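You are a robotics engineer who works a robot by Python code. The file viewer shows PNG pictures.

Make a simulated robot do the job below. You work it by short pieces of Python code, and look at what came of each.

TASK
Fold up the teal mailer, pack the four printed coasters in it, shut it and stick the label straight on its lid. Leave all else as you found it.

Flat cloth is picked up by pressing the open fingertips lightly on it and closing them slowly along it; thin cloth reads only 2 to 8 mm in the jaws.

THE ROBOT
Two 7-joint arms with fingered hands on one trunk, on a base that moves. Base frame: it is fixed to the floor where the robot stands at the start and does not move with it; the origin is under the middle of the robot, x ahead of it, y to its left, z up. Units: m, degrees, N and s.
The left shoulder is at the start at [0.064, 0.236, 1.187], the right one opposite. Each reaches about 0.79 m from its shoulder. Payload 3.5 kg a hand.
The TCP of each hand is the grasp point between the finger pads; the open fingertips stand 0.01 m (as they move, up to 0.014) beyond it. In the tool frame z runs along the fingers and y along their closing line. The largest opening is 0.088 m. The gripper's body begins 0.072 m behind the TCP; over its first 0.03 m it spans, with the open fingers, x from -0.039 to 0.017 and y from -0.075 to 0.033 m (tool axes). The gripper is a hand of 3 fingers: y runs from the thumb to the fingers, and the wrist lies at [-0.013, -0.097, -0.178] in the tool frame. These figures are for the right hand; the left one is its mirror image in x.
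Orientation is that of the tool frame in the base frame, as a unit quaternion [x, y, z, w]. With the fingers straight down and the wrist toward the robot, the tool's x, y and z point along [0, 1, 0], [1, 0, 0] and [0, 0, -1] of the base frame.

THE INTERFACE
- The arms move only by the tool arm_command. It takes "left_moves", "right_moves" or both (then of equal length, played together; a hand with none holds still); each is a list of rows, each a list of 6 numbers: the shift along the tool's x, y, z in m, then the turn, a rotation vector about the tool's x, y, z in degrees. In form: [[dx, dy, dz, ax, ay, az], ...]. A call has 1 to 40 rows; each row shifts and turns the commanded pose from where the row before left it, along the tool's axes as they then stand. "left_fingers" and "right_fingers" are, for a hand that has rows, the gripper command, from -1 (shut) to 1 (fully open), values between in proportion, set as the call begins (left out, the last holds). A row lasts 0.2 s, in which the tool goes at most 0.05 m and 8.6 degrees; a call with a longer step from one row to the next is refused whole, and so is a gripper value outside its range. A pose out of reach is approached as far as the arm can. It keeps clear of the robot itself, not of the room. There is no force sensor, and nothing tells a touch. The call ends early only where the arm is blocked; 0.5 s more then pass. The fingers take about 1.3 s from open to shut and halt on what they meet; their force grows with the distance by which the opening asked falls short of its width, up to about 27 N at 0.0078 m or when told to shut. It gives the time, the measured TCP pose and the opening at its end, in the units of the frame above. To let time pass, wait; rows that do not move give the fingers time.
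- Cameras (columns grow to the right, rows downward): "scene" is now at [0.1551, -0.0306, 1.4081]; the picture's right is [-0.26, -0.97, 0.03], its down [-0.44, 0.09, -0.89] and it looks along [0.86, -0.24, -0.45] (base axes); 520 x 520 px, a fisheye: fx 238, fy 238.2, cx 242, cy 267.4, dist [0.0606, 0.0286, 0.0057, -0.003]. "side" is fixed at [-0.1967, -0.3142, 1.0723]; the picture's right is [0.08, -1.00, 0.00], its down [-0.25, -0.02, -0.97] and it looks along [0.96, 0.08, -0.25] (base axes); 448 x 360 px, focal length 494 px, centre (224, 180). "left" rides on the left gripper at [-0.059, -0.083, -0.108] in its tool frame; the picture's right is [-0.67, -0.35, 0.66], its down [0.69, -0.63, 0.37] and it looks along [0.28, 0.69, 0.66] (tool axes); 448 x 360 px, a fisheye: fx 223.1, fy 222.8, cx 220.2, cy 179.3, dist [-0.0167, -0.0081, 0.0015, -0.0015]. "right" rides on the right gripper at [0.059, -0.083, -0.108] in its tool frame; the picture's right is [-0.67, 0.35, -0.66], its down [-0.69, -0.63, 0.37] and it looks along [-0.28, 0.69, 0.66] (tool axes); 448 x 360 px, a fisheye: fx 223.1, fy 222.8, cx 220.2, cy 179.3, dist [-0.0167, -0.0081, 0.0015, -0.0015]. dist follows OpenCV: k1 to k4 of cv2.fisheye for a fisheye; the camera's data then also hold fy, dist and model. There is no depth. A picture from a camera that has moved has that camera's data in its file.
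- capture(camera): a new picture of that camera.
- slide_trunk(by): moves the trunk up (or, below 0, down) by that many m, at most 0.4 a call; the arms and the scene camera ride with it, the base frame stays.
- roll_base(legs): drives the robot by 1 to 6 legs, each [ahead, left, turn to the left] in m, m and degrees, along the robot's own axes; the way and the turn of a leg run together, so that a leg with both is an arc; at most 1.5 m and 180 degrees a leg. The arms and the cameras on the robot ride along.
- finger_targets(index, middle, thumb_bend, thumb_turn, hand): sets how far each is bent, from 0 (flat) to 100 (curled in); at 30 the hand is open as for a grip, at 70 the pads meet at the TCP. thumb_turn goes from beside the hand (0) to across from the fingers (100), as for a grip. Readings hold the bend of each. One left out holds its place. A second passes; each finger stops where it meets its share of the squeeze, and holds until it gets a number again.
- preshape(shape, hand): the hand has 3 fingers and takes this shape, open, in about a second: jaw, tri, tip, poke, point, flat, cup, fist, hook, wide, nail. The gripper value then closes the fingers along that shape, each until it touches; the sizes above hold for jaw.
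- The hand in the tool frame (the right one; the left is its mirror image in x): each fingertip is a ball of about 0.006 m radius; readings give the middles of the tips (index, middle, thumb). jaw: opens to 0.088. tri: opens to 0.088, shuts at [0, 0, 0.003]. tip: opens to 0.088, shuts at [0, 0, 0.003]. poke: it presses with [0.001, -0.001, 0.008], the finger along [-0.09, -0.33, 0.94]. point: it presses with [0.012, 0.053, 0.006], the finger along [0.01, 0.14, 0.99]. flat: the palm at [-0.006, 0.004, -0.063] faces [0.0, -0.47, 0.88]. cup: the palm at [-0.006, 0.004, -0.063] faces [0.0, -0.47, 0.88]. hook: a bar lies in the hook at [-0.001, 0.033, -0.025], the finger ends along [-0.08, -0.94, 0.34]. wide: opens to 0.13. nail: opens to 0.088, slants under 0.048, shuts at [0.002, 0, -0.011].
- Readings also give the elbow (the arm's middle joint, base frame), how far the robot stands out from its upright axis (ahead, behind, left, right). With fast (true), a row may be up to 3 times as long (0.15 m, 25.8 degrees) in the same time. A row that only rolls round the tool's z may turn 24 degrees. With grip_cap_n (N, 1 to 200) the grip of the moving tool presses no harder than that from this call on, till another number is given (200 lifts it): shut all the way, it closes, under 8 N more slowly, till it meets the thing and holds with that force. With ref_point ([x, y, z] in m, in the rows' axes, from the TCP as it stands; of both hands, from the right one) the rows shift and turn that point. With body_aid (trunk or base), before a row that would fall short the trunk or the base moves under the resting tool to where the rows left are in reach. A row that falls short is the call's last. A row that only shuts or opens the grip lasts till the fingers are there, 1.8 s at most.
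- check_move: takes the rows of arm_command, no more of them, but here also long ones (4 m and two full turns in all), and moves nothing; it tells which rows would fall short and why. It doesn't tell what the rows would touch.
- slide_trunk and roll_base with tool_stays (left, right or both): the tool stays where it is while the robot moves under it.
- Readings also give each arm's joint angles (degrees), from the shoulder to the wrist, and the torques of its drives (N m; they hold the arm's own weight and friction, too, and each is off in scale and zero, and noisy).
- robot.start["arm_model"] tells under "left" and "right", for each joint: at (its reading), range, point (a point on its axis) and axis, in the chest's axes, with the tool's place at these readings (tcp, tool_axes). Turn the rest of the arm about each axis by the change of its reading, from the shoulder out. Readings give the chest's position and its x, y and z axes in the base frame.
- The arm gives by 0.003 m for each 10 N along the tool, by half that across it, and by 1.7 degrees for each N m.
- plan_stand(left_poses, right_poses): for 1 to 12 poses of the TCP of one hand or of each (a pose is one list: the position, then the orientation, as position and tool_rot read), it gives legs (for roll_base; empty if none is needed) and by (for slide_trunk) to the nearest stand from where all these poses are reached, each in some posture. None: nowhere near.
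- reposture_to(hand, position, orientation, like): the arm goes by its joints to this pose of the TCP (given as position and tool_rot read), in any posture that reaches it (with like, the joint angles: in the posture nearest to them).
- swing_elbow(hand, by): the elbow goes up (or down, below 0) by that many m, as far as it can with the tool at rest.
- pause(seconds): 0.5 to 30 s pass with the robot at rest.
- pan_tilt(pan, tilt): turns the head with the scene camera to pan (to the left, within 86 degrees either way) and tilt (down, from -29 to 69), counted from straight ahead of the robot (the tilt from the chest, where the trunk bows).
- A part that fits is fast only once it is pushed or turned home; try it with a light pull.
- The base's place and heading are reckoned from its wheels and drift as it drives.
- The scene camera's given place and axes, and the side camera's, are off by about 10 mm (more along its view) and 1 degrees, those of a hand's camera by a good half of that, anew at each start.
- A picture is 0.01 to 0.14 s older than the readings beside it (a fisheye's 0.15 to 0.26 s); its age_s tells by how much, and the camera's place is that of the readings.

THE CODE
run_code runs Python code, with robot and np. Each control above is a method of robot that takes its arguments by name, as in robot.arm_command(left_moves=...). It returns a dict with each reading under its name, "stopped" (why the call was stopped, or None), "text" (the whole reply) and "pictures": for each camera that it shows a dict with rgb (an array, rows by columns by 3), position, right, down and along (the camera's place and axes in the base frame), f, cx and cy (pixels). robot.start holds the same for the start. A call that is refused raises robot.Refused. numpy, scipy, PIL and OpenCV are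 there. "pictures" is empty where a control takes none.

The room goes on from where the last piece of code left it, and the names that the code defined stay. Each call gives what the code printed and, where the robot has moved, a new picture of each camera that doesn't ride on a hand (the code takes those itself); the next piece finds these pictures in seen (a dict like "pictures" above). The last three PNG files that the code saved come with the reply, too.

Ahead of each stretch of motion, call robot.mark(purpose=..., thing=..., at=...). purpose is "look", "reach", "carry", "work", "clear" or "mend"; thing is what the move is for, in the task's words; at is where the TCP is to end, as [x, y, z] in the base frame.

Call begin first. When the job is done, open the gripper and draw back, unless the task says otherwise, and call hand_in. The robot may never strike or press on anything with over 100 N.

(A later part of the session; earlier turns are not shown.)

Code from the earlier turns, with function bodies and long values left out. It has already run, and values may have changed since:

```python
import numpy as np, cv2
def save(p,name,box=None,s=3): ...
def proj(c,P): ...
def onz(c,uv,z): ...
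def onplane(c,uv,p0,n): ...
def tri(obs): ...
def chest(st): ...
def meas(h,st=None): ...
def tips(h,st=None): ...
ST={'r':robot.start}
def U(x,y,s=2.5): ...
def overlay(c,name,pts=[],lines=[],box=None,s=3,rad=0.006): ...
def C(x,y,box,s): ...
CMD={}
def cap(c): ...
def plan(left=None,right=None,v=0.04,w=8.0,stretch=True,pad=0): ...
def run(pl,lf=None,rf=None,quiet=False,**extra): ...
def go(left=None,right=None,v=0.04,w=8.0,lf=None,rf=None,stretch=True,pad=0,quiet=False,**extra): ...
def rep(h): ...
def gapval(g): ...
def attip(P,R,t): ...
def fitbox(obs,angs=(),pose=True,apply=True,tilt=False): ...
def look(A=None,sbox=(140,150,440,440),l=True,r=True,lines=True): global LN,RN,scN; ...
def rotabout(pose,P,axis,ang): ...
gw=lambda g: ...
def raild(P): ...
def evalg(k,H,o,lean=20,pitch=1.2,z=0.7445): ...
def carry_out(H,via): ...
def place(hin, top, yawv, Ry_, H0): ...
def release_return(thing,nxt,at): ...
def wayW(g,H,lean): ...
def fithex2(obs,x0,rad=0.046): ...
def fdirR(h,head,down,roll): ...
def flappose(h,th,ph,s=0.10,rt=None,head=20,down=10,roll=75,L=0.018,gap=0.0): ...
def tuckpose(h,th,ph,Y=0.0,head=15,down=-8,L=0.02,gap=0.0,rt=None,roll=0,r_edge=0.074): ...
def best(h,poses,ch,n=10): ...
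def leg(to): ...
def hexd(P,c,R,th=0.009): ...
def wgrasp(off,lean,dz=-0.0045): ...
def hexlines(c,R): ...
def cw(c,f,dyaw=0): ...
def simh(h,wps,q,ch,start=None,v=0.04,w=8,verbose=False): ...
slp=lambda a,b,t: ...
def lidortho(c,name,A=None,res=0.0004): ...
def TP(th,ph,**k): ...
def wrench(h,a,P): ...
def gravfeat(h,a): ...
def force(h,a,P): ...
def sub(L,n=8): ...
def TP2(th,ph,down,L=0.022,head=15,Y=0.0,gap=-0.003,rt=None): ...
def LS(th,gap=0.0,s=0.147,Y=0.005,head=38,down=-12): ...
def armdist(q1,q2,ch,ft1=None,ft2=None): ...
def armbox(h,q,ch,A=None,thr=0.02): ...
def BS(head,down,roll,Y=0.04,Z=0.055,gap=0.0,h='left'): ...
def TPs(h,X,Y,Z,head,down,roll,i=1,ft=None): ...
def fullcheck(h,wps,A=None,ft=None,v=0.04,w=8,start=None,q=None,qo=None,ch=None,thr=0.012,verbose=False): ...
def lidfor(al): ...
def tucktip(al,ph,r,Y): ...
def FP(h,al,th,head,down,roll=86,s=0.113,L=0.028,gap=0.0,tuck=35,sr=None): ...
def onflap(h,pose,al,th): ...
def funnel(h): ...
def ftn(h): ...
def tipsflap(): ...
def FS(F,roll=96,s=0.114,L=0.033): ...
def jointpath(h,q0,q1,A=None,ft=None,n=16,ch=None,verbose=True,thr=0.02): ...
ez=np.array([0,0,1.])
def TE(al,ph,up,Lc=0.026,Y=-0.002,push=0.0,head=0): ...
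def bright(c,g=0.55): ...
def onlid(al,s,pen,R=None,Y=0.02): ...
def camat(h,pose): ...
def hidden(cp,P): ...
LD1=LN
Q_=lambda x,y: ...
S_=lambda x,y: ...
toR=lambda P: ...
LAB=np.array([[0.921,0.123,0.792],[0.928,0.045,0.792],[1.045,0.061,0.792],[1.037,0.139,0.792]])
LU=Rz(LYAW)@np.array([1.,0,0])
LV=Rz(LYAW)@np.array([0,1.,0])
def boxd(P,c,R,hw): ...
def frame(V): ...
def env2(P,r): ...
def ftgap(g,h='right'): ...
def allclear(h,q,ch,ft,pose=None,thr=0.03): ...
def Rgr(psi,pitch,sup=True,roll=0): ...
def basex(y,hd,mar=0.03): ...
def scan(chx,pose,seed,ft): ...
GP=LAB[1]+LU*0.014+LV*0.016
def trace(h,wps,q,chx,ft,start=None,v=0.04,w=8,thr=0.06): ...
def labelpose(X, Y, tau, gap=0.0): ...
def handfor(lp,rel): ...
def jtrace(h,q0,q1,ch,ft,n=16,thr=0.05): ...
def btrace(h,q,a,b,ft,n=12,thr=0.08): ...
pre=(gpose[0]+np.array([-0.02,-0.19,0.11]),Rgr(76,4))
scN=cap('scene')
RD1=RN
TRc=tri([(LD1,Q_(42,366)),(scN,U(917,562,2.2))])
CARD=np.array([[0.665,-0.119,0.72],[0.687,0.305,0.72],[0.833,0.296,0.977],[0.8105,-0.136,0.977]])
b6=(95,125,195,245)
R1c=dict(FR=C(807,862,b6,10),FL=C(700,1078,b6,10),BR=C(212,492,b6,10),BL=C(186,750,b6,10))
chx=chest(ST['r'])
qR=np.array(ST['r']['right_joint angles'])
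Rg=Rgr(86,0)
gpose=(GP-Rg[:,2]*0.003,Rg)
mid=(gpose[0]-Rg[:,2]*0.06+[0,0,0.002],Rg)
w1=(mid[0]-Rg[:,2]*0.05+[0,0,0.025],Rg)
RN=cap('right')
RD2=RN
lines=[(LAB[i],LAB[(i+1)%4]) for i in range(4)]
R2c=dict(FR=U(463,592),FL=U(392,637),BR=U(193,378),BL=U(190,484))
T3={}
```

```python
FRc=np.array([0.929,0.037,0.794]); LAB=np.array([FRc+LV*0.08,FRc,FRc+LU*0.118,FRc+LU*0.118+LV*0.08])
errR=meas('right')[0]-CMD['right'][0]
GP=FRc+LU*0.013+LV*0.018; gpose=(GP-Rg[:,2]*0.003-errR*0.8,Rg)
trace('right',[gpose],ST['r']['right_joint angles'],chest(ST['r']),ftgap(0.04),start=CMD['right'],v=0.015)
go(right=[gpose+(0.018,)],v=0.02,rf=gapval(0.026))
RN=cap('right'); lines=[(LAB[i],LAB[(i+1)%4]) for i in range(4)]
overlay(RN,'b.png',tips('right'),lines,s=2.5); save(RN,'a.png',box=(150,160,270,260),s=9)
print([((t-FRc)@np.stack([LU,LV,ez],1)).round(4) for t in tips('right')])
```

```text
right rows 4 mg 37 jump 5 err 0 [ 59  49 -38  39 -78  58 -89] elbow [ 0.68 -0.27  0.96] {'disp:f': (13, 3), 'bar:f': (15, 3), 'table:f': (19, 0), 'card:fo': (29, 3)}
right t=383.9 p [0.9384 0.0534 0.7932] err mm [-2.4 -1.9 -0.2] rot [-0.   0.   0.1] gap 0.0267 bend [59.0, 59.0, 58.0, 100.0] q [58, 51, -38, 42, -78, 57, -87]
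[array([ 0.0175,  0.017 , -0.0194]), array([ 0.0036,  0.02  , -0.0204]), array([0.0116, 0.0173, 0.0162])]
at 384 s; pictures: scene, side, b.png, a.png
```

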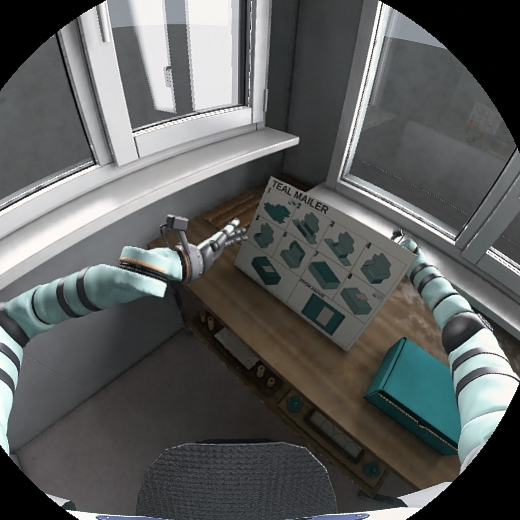

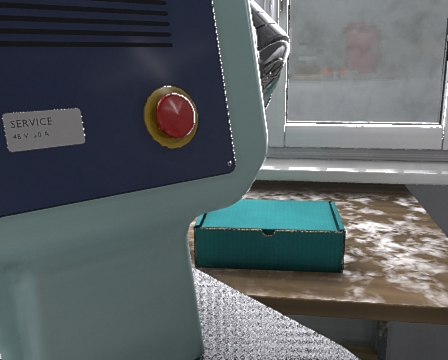

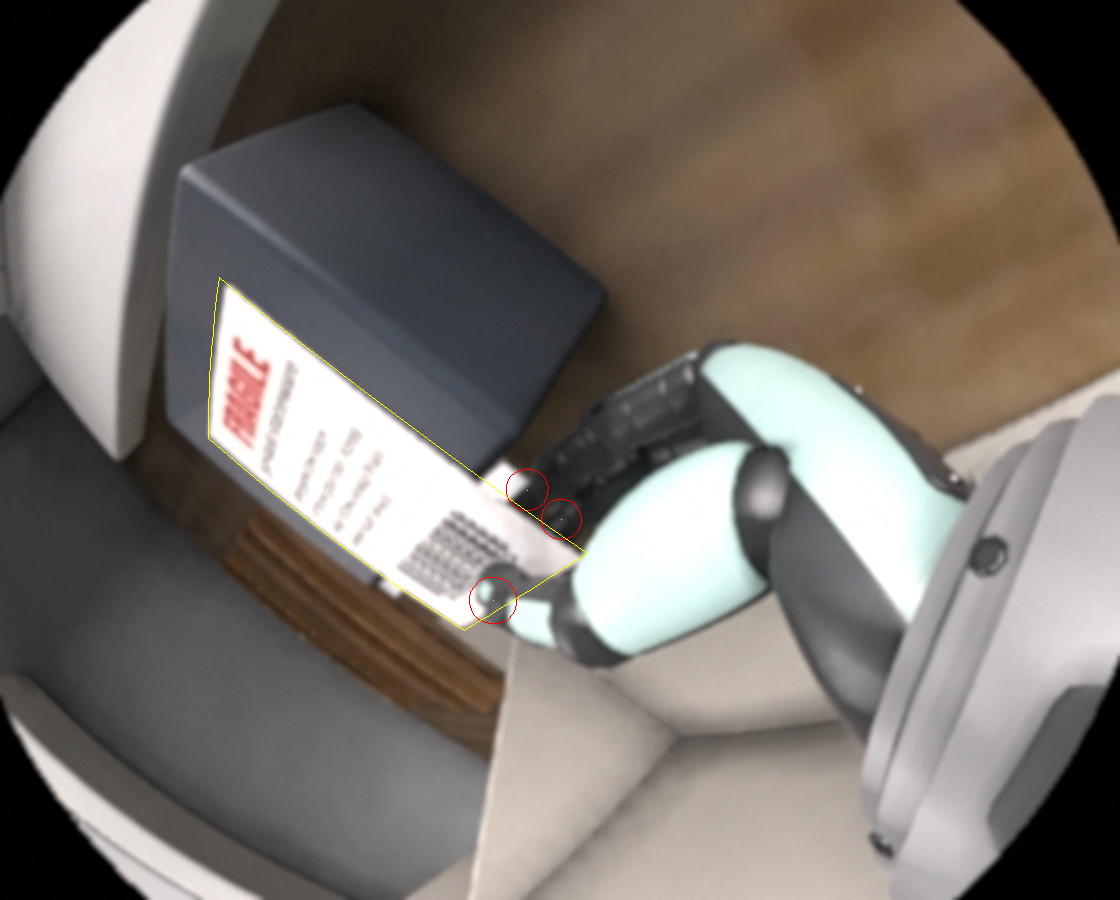

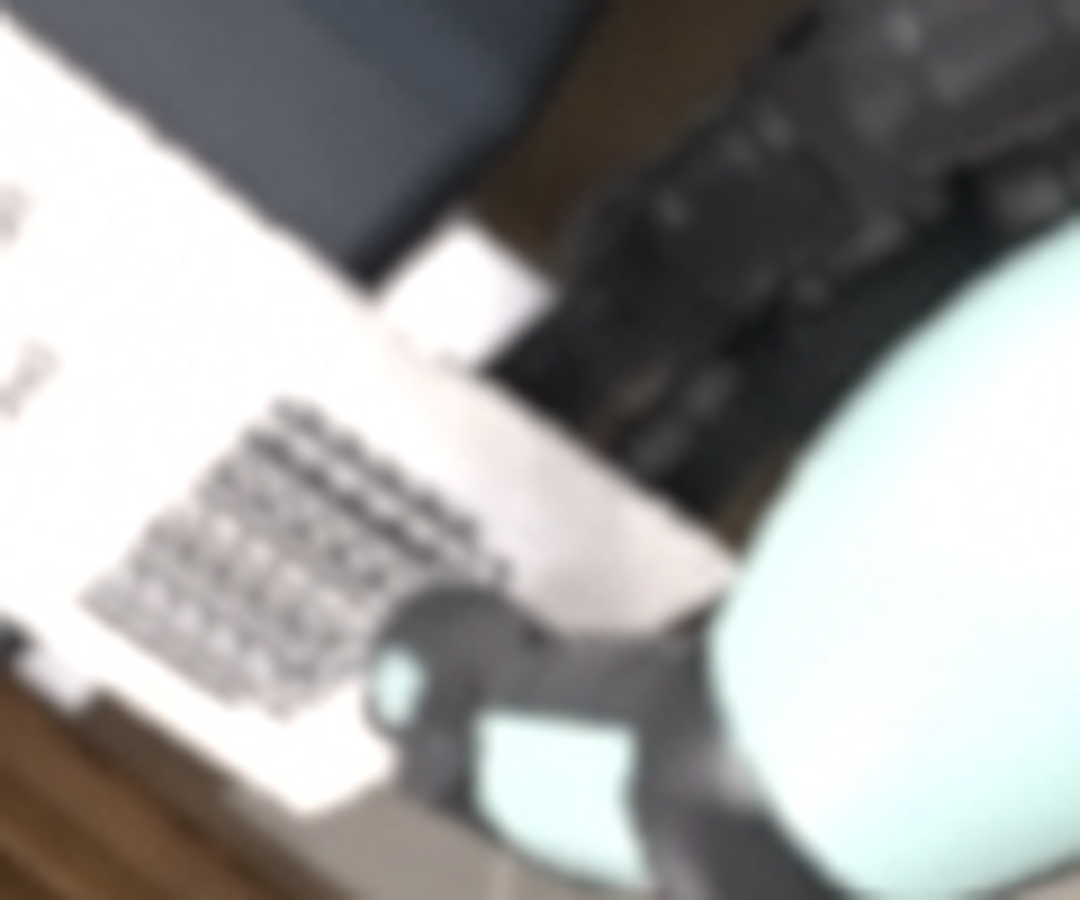

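```python
p=(CMD['right'][0]+LU*0.001+ez*0.001,Rg)
robot.mark(purpose='work',thing='label (pinch it and peel it off the dispenser)',at=(p[0]+[0,0,0.04]).round(3).tolist())
run({'right':[p]*5},rf=-1,grip_cap_n=15)
RN=cap('right'); RD3=RN
overlay(RN,'b.png',tips('right'),lines,s=2.5)
print([((t-FRc)@np.stack([LU,LV,ez],1)).round(4) for t in tips('right')],ftn('right')); print(ST['r']['text'][:300])
```

```text
right t=385.4 p [0.9406 0.0537 0.7937] err mm [-1.2 -1.7 -0.7] rot [-0.1  0.2 -0.1] gap 0.0001 bend [71.0, 71.0, 67.0, 100.0] q [58, 50, -38, 42, -78, 57, -87]
[array([ 0.0192,  0.0168, -0.0039]), array([ 0.005 ,  0.0198, -0.0023]), array([0.0147, 0.0171, 0.0088])] [[ 0.005   0.0036  0.0029]
 [-0.0095  0.002   0.0029]
 [ 0.0005 -0.0091  0.0022]]
time: 385.4
left_position: [0.575, 0.1321, 0.9828]
left_tool_rot: [0.146, 0.72, -0.399, 0.549]
left_finger_gap: 0.0
left_shape: flat
left_bend: [0.0, 0.0, 32.0, 0.0]
left_fingertips: [[-0.0098, 0.082, -0.0224], [0.0087, 0.089, -0.0162], [-0.0346, 0.0487, -0.0402]]
left_joint angles: [64.6, 49.6, -51
at 385 s; pictures: scene, side, b.png
```

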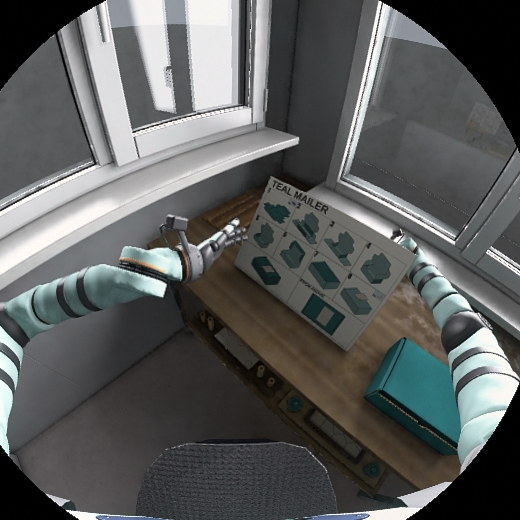

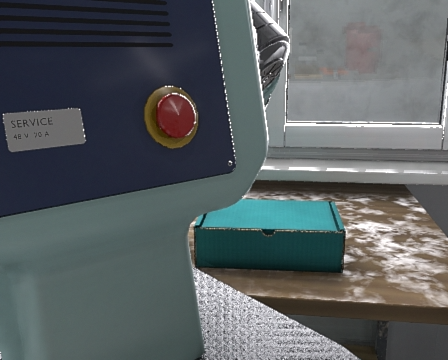

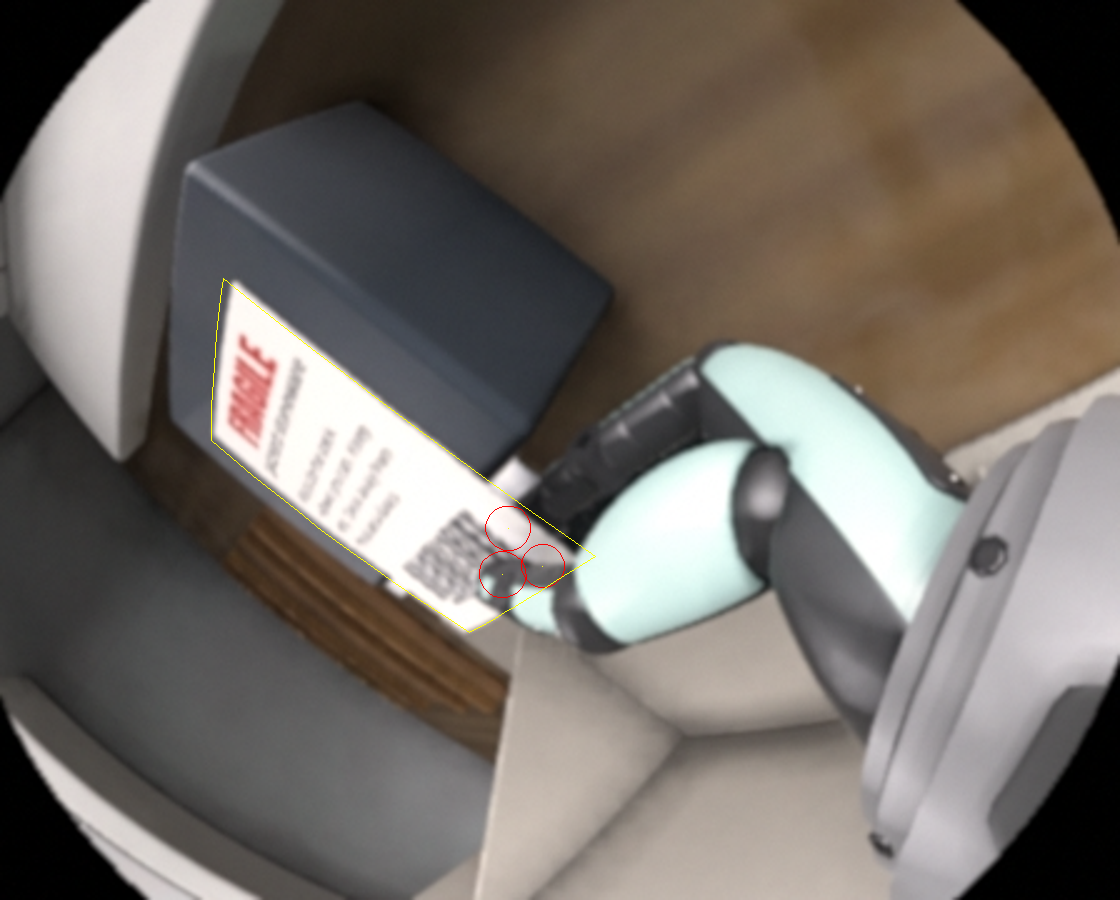

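```python
import inspect
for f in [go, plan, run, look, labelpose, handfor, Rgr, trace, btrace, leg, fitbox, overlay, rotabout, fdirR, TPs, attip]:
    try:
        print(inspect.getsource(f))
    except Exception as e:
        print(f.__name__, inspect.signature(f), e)
print(LAB, LU, LV, FRc)
rep()
```

```text
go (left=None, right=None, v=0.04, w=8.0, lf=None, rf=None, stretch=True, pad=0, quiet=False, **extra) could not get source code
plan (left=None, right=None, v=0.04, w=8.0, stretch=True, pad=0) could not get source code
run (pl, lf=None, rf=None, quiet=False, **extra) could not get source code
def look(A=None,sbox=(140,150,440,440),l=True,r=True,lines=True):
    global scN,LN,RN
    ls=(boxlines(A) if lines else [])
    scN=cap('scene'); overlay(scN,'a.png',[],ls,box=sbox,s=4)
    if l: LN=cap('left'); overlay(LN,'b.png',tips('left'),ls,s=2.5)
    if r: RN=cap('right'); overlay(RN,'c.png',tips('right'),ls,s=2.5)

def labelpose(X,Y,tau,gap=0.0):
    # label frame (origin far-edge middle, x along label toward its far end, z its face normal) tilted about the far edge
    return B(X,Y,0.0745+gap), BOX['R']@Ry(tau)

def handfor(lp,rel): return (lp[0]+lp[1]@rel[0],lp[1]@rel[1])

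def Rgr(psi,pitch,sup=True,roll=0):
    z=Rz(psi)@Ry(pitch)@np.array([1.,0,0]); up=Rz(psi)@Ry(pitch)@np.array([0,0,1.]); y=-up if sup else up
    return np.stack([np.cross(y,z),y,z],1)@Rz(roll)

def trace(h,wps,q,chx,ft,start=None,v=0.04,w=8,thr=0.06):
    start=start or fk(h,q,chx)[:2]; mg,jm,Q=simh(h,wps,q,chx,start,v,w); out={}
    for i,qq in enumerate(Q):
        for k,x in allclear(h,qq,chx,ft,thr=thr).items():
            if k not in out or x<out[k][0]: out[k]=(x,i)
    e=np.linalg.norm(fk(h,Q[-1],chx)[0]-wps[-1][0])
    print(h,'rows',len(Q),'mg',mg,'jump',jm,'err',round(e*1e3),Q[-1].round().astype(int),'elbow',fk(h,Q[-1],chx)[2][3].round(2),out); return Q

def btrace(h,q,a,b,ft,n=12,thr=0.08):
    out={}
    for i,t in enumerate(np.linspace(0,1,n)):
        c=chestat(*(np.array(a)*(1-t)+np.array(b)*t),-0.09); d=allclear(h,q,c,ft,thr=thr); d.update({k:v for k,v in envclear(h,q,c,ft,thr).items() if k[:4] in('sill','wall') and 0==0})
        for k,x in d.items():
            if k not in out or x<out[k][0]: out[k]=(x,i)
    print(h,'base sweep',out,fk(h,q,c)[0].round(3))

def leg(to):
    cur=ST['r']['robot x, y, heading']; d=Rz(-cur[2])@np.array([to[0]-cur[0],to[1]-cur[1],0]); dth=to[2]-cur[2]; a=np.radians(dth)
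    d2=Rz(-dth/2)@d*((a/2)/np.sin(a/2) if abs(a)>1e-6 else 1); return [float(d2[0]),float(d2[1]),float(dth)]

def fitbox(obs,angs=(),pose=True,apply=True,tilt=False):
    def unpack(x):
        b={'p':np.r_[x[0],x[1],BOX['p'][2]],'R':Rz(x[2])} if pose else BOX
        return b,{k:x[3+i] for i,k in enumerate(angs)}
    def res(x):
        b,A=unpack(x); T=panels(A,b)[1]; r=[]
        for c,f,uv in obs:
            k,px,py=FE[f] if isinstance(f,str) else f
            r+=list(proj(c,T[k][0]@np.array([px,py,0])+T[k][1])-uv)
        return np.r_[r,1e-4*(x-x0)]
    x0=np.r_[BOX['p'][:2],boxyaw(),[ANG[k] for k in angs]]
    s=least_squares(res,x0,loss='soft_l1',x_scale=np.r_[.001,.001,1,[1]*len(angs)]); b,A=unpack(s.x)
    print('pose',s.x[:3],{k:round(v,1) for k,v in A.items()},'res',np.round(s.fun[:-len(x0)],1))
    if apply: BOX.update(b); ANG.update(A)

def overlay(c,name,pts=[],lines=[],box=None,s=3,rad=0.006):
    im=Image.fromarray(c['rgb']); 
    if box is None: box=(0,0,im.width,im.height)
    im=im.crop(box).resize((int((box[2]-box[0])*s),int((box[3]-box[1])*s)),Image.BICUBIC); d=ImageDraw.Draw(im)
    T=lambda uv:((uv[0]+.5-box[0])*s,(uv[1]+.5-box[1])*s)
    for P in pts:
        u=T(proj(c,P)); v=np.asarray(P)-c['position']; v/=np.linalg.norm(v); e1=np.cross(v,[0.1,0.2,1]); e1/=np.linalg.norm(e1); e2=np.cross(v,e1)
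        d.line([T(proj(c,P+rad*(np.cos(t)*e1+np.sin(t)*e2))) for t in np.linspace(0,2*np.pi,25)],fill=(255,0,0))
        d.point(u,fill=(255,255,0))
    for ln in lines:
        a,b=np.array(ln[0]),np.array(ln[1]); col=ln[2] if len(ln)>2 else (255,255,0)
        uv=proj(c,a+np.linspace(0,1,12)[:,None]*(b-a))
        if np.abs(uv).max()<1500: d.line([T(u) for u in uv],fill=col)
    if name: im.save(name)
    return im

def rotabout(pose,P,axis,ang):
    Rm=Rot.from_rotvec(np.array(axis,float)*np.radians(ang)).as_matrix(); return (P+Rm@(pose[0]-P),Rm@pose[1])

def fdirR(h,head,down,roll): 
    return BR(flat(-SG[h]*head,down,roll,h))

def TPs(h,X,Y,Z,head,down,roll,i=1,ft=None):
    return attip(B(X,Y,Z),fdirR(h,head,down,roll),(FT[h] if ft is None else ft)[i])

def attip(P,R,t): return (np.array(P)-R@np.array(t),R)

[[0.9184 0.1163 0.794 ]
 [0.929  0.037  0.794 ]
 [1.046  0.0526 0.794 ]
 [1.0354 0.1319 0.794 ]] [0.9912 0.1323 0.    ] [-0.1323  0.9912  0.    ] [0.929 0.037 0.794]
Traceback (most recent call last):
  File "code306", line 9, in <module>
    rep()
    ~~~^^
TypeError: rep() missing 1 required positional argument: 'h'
at 385 s; pictures: none, as the robot has not moved
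```

```python
rep('right'); rep('left')
print({k:v for k,v in ST['r'].items() if k not in ('text','pictures')})
lab_lines=[(LAB[i],LAB[(i+1)%4],(0,255,0)) for i in range(4)]
scN=cap('scene'); overlay(scN,'a.png',tips('right'),lab_lines,s=2)
RN=cap('right'); overlay(RN,'b.png',tips('right'),lab_lines,s=2.5)
LN=cap('left'); overlay(LN,'c.png',tips('right'),lab_lines,s=2.5)
RP0=RN; LP0=LN; SP0=scN
```

```text
right t=385.4 p [0.9406 0.0537 0.7937] err mm [-1.2 -1.7 -0.7] rot [-0.1  0.2 -0.1] gap 0.0001 bend [71.0, 71.0, 67.0, 100.0] q [58, 50, -38, 42, -78, 57, -87]
left t=385.4 p [0.575  0.1321 0.9828] err mm [-0.4 -0.2  0.2] rot [0. 0. 0.] gap 0.0 bend [0.0, 0.0, 32.0, 0.0] q [65, 50, -52, 122, 46, -44, 158]
{'stopped': None, 'time': 385.4, 'left_position': [0.575, 0.1321, 0.9828], 'left_tool_rot': [0.146, 0.72, -0.399, 0.549], 'left_finger_gap': 0.0, 'left_shape': 'flat', 'left_bend': [0.0, 0.0, 32.0, 0.0], 'left_fingertips': [[-0.0098, 0.082, -0.0224], [0.0087, 0.089, -0.0162], [-0.0346, 0.0487, -0.0402]], 'left_joint angles': [64.6, 49.6, -51.5, 121.8, 46.4, -44.0, 158.1], 'left_joint torques': [11.3, 3.99, 4.58, 1.53, -0.24, 0.37, -0.04], 'left_elbow': [0.1417, 0.3377, 0.9803], 'right_position': [0.9406, 0.0537, 0.7937], 'right_tool_rot': [0.707, -0.026, 0.024, -0.706], 'right_finger_gap': 0.0001, 'right_shape': 'jaw', 'right_bend': [71.0, 71.0, 67.0, 100.0], 'right_fingertips': [[0.005, 0.0036, 0.0029], [-0.0095, 0.002, 0.0029], [0.0005, -0.0091, 0.0022]], 'right_joint angles': [58.1, 50.4, -38.2, 41.7, -77.8, 57.4, -87.0], 'right_joint torques': [11.82, 9.39, 3.48, 1.62, 0.43, -0.16, -0.06], 'right_elbow': [0.6771, -0.274, 0.9633], "right joints allow a turn about the tool's z of": [10.0, -120.0], 'trunk travel left (down, up)': [-0.166, 0.289], 'robot x, y, heading':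 [0.1693, -0.1791, 42.5], 'stands out': [0.739, 0.264, 0.47, 0.517], 'chest position': [0.2022, -0.1513, 1.0849], 'chest axes': [[0.7174, 0.6603, -0.2221], [-0.6772, 0.7358, 0.0007], [0.1639, 0.1499, 0.975]], 'head pan, tilt': [0.1, 35.1]}
at 385 s; pictures: a.png, b.png, c.png
```

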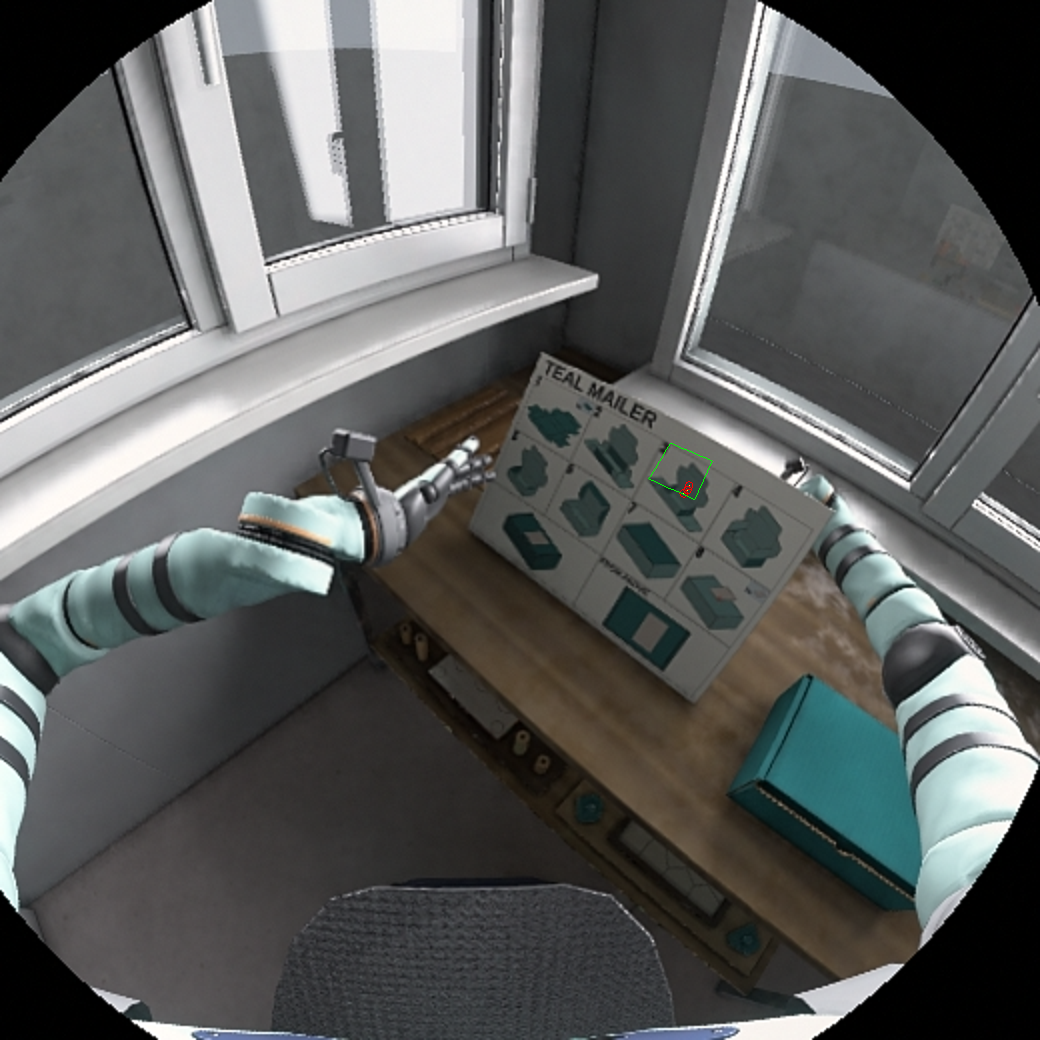

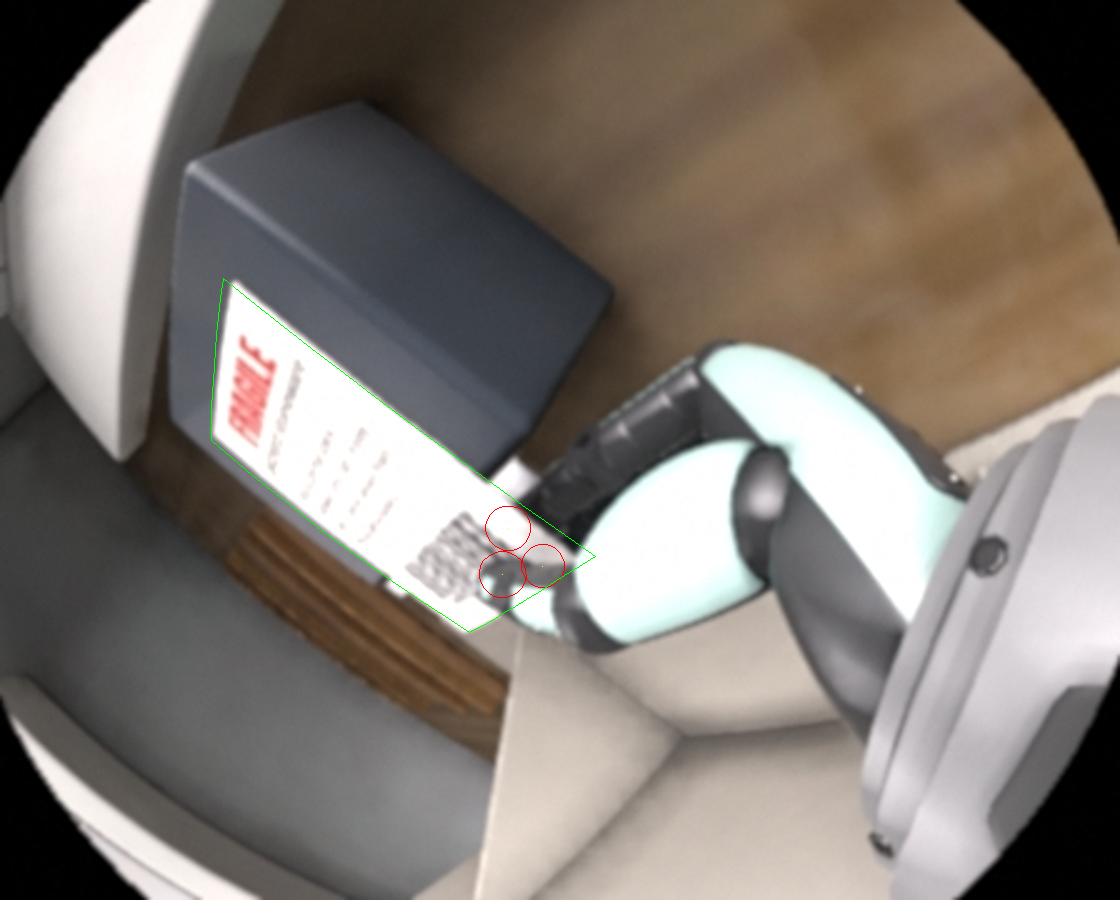

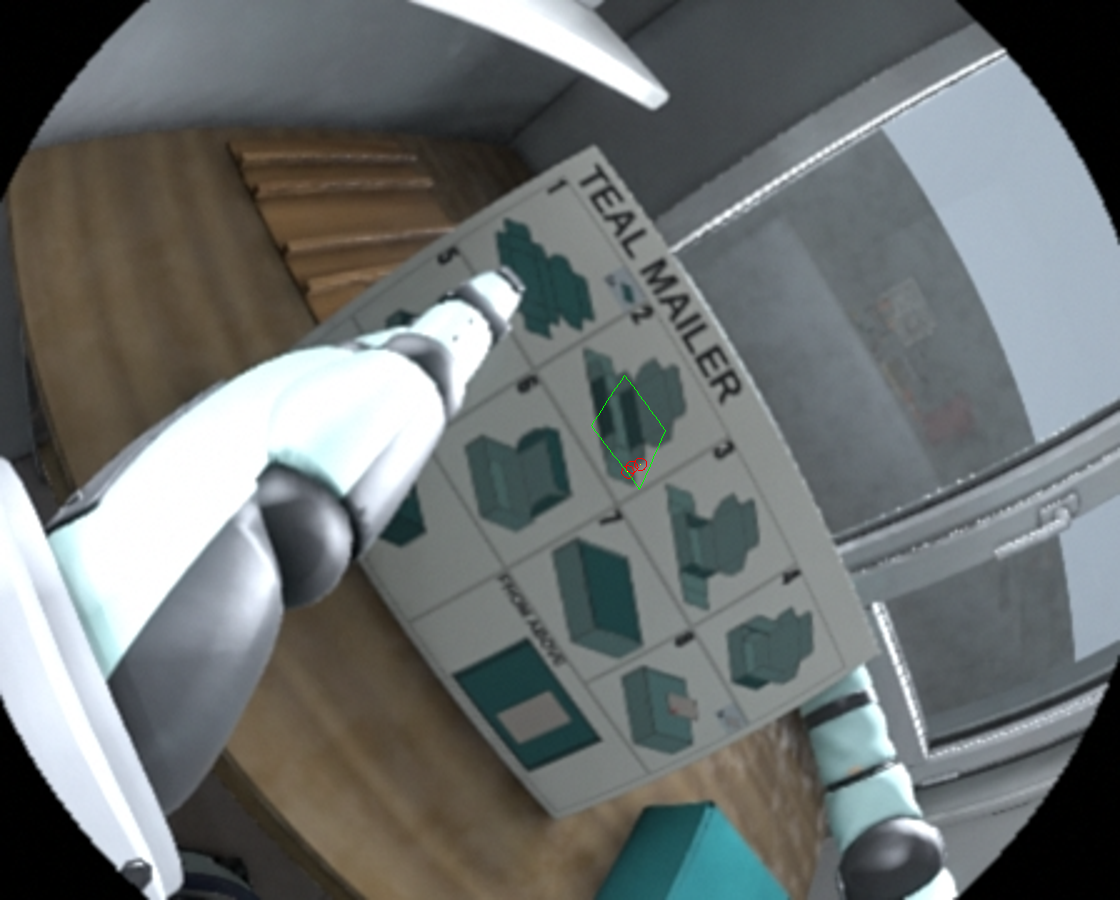

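```python
ch=chest(ST['r']); qR=np.array(ST['r']['right_joint angles']); ftR=ftgap(0.0)
cur=CMD['right']
print(cur[0], pre[0], mid[0] if 'mid' in globals() else None)
far=(LAB[2]+LAB[3])/2
for ang in (8,14):
    P1=rotabout(cur,far,LV,ang)
    print(ang,P1[0].round(4))
    trace('right',[P1],qR,ch,ftR,start=cur)
for dz in (0.02,0.035):
    P1=(cur[0]+np.array([0,0,dz]),cur[1]); trace('right',[P1],qR,ch,ftR,start=cur)
```

```text
[0.9418 0.0554 0.7944] [ 0.9195 -0.1303  0.902 ] [ 0.9354 -0.0001  0.794 ]
8 [0.9428 0.0556 0.8088]
right rows 1 mg 30 jump 11 err 0 [ 64  49 -41  32 -78  68 -88] elbow [ 0.68 -0.25  0.98] {'card:fo': (22, 0), 'disp:f': (14, 0), 'bar:f': (8, 0), 'table:f': (46, 0)}
14 [0.9449 0.0559 0.8193]
right rows 2 mg 17 jump 13 err 0 [ 71  46 -44  19 -78  79 -93] elbow [ 0.69 -0.22  1.  ] {'card:fo': (5, 1), 'disp:f': (13, 0), 'bar:f': (7, 0), 'table:f': (44, 0)}
right rows 1 mg 41 jump 2 err 0 [ 59  52 -39  43 -78  58 -85] elbow [ 0.68 -0.28  0.97] {'card:fo': (27, 0), 'disp:f': (13, 0), 'bar:f': (7, 0), 'table:f': (50, 0)}
right rows 1 mg 44 jump 5 err 0 [ 59  54 -39  46 -79  58 -82] elbow [ 0.69 -0.28  0.98] {'card:fo': (26, 0), 'disp:f': (17, 0), 'bar:f': (13, 0)}
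at 385 s; pictures: none, as the robot has not moved
```

```python
P1=rotabout(cur,cur[0],LV,3); P1=(P1[0]+np.array([0,0,0.018])+LU*0.002,P1[1])
trace('right',[P1],qR,ch,ftR,start=cur)
robot.mark(purpose='work',thing='label (peel it off the dispenser)',at=[float(x) for x in P1[0]])
go(right=[P1],v=0.005)
RN=cap('right'); overlay(RN,'b.png',tips('right'),lab_lines,s=2.5); RP1=RN
overlay(RN,'c.png',[],lab_lines,box=(60,90,260,280),s=5)
```

```text
right rows 1 mg 37 jump 5 err 0 [ 61  51 -39  39 -78  62 -87] elbow [ 0.68 -0.27  0.98] {'card:fo': (25, 0), 'disp:f': (12, 0), 'bar:f': (6, 0), 'table:f': (48, 0)}
right t=387.3 p [0.9398 0.0553 0.8128] err mm [-4.  -0.4  0.4] rot [ 0.1 -0.1  0.2] gap 0.0 bend [72.0, 71.0, 68.0, 100.0] q [60, 52, -39, 43, -78, 60, -84]
at 387 s; pictures: scene, side, b.png, c.png
```

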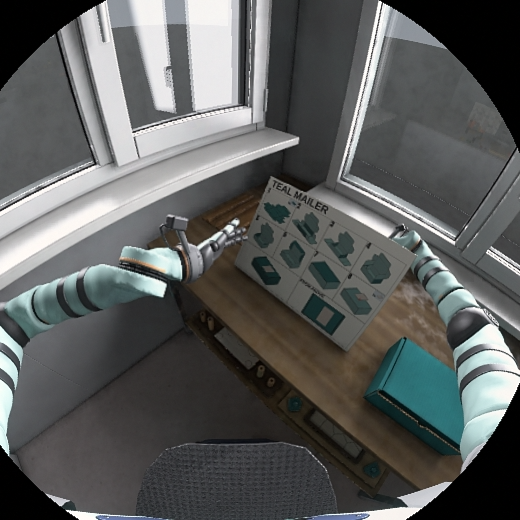

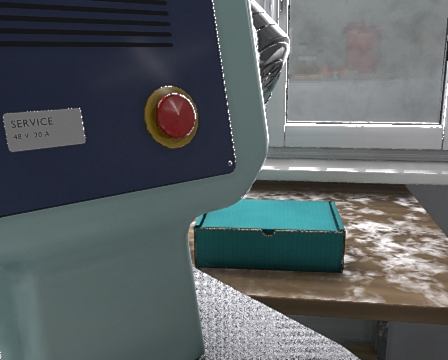

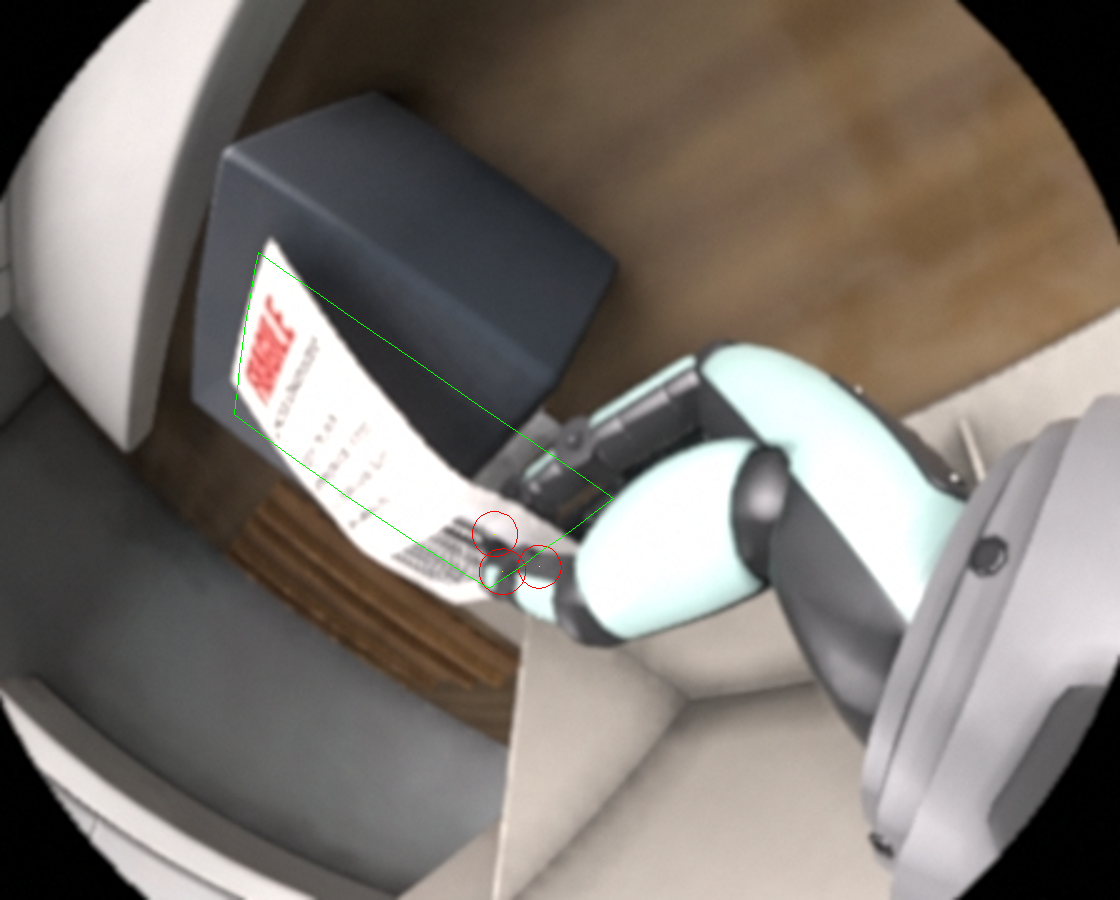

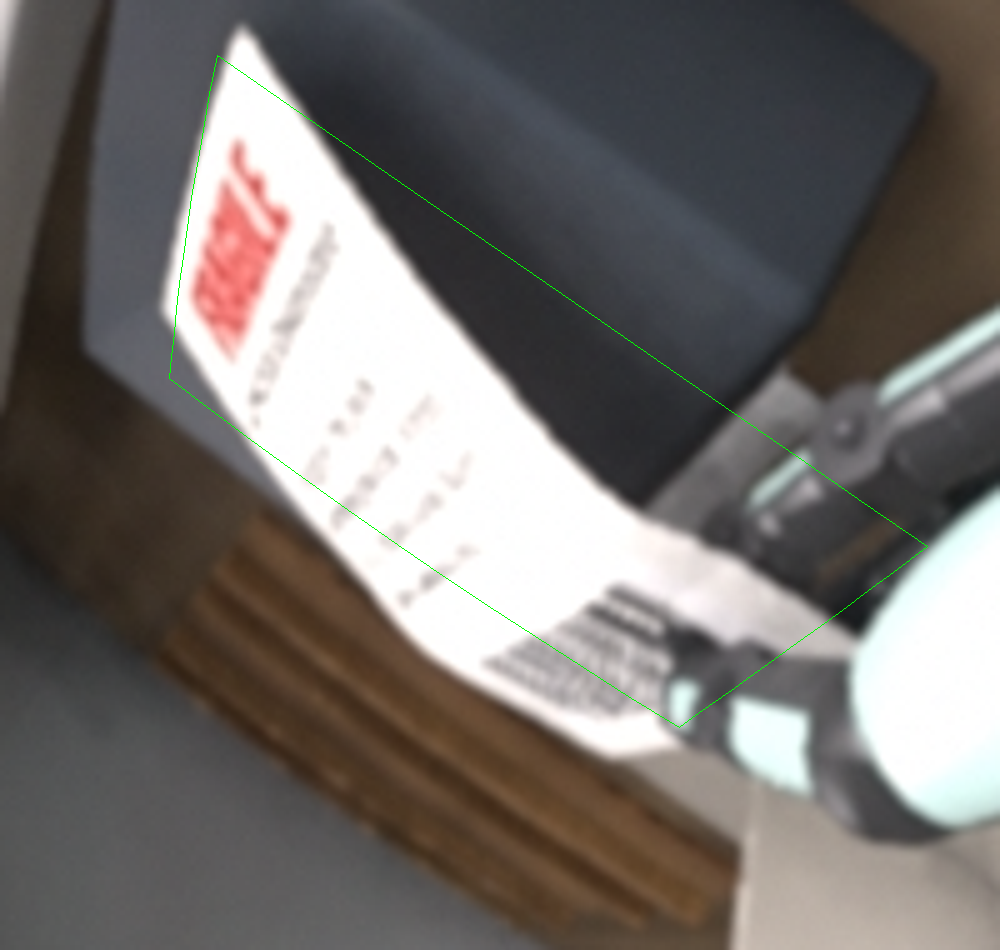

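```python
ch=chest(ST['r']); qR=np.array(ST['r']['right_joint angles']); cur=CMD['right']
for dz,dy,pit in [(0.03,0,0),(0.05,0,0),(0.07,0,0),(0.09,0,0),(0.05,-0.02,0),(0.07,-0.03,0),(0.09,-0.04,0)]:
    P=(cur[0]+np.array([0,dy,dz]),cur[1]); print(dz,dy,end=' '); trace('right',[P],qR,ch,ftR,start=cur)
# estimate label corners if on the dispenser plane
def px(u,v,box=(60,90),s=5): return (box[0]+u/s-.5,box[1]+v/s-.5)
for nm,uv in dict(BR=px(240,25),BL=px(162,303),FL=px(612,758)).items():
    print(nm,[onz(RP1,uv,z).round(4) for z in (0.792,0.796,0.80,0.812)])
```

```text
0.03 0 right rows 1 mg 43 jump 2 err 0 [ 62  55 -40  45 -79  62 -81] elbow [ 0.69 -0.28  0.99] {'card:fo': (23, 0), 'disp:f': (24, 0), 'bar:f': (22, 0)}
0.05 0 right rows 2 mg 42 jump 4 err 0 [ 62  57 -40  48 -80  62 -78] elbow [ 0.69 -0.29  1.  ] {'card:fo': (22, 1), 'disp:f': (21, 0), 'bar:f': (18, 0)}
0.07 0 right rows 2 mg 44 jump 5 err 0 [ 63  59 -41  50 -80  63 -75] elbow [ 0.7  -0.29  1.01] {'card:fo': (22, 0), 'disp:f': (28, 0), 'bar:f': (26, 0)}
0.09 0 right rows 3 mg 43 jump 4 err 0 [ 64  60 -41  52 -81  64 -73] elbow [ 0.7  -0.3   1.02] {'card:fo': (23, 0), 'disp:f': (24, 0), 'bar:f': (22, 0)}
0.05 -0.02 right rows 2 mg 44 jump 5 err 0 [ 59  59 -39  51 -79  63 -78] elbow [ 0.69 -0.31  1.  ] {'card:fo': (32, 0), 'disp:f': (24, 0), 'bar:f': (22, 0)}
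0.07 -0.03 right rows 2 mg 46 jump 6 err 0 [ 59  63 -39  55 -78  63 -76] elbow [ 0.69 -0.32  1.01] {'card:fo': (33, 0), 'disp:f': (33, 0), 'bar:f': (32, 0)}
0.09 -0.04 right rows 3 mg 45 jump 6 err 0 [ 59  66 -38  57 -78  65 -75] elbow [ 0.69 -0.33  1.02] {'card:fo': (33, 0), 'disp:f': (29, 0), 'bar:f': (28, 0)}
BR [array([1.0454, 0.0474, 0.792 ]), array([1.0432, 0.0431, 0.796 ]), array([1.041 , 0.0388, 0.8   ]), array([1.0344, 0.026 , 0.812 ])]
BL [array([1.0426, 0.1155, 0.792 ]), array([1.0405, 0.1085, 0.796 ]), array([1.0385, 0.1016, 0.8   ]), array([1.0322, 0.0806, 0.812 ])]
FL [array([0.9164, 0.1485, 0.792 ]), array([0.9194, 0.1402, 0.796 ]), array([0.9223, 0.1319, 0.8   ]), array([0.9312, 0.107 , 0.812 ])]
at 387 s; pictures: none, as the robot has not moved
```

```python
P2=(cur[0]+np.array([0.0,-0.015,0.052]),cur[1])
robot.mark(purpose='carry',thing='label (lift it off the dispenser)',at=[float(x) for x in P2[0]])
go(right=[P2],v=0.012)
RN=cap('right'); overlay(RN,'b.png',tips('right'),lab_lines,s=2.5); RP2=RN
LN=cap('left'); scN=cap('scene'); overlay(scN,'a.png',tips('right'),[],box=(280,150,460,330),s=5)
```

```text
right t=388.7 p [0.9405 0.0377 0.8666] err mm [-3.3 -3.   2.2] rot [-0.1 -0.   0.1] gap 0.0 bend [71.0, 72.0, 68.0, 100.0] q [59, 60, -39, 54, -79, 61, -75]
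at 389 s; pictures: scene, side, b.png, a.png
```

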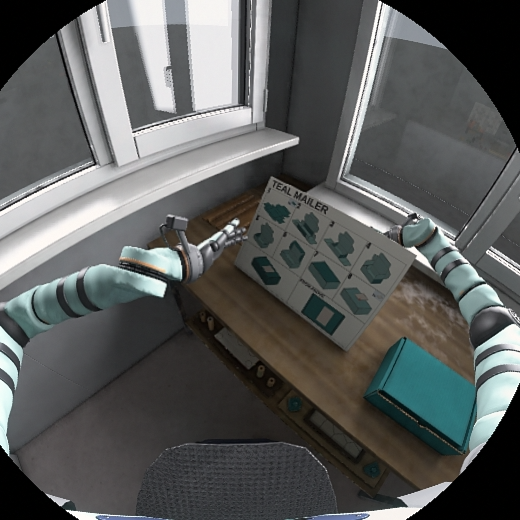

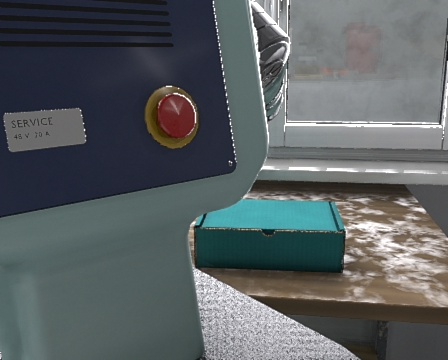

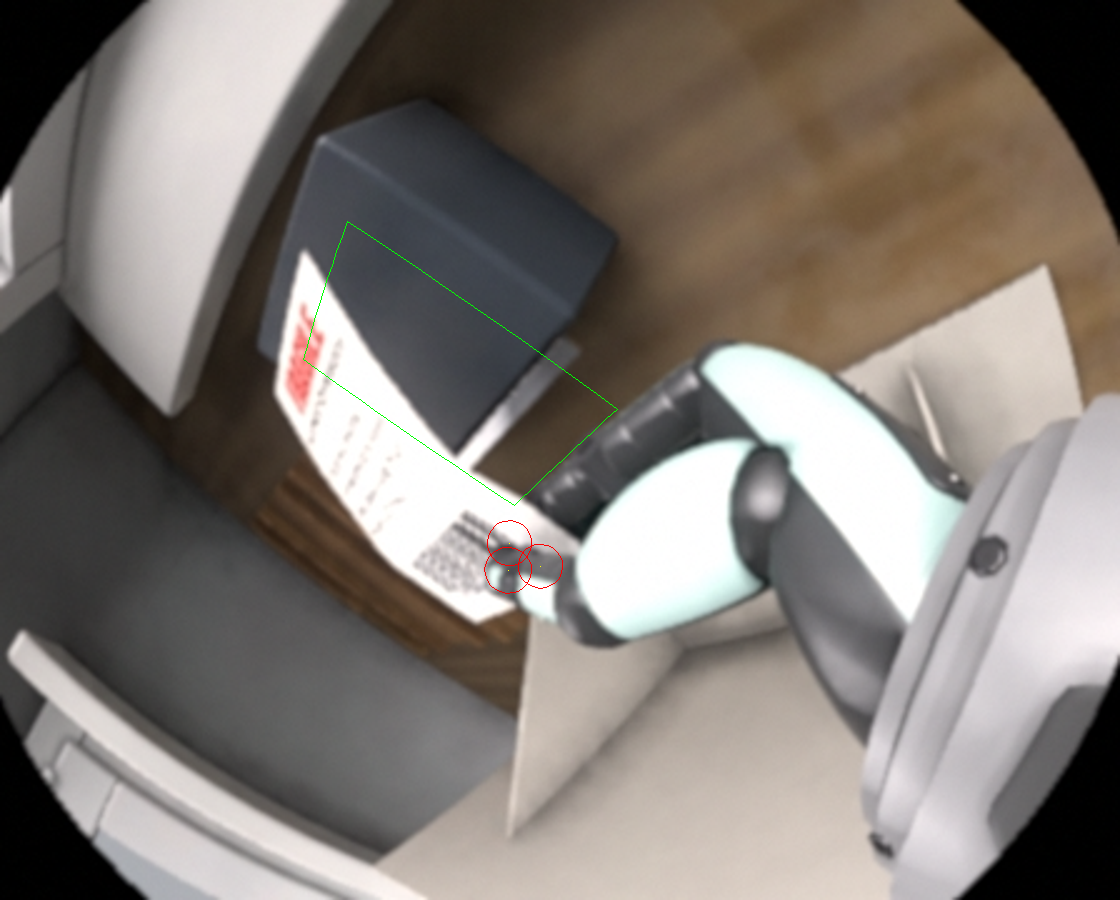

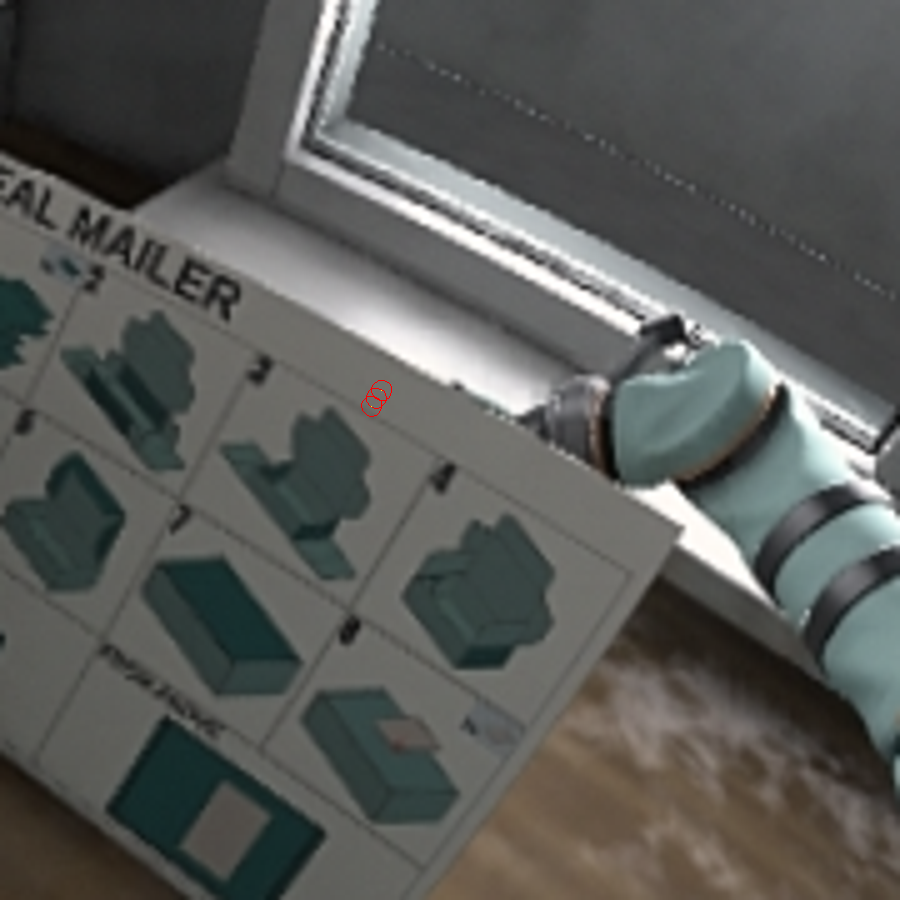

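```python
import cv2
overlay(RP2,'a.png',[],[],box=(90,85,250,265),s=6)
def rectify(c,O,ex,ey,w,h,res=0.0004):
    nx,ny=int(w/res),int(h/res); g=np.stack(np.meshgrid(np.arange(nx)*res,np.arange(ny)*res),-1)
    P=O+g[...,:1]*ex+g[...,1:]*ey; uv=proj(c,P.reshape(-1,3)).reshape(ny,nx,2).astype(np.float32)
    return cv2.remap(c['rgb'],uv[...,0],uv[...,1],cv2.INTER_CUBIC)
print(CARD.round(3))
Cc=np.array(CARD); 
```

```text
[[ 0.665 -0.119  0.72 ]
 [ 0.687  0.305  0.72 ]
 [ 0.833  0.296  0.977]
 [ 0.81  -0.136  0.977]]
at 389 s; pictures: a.png
```

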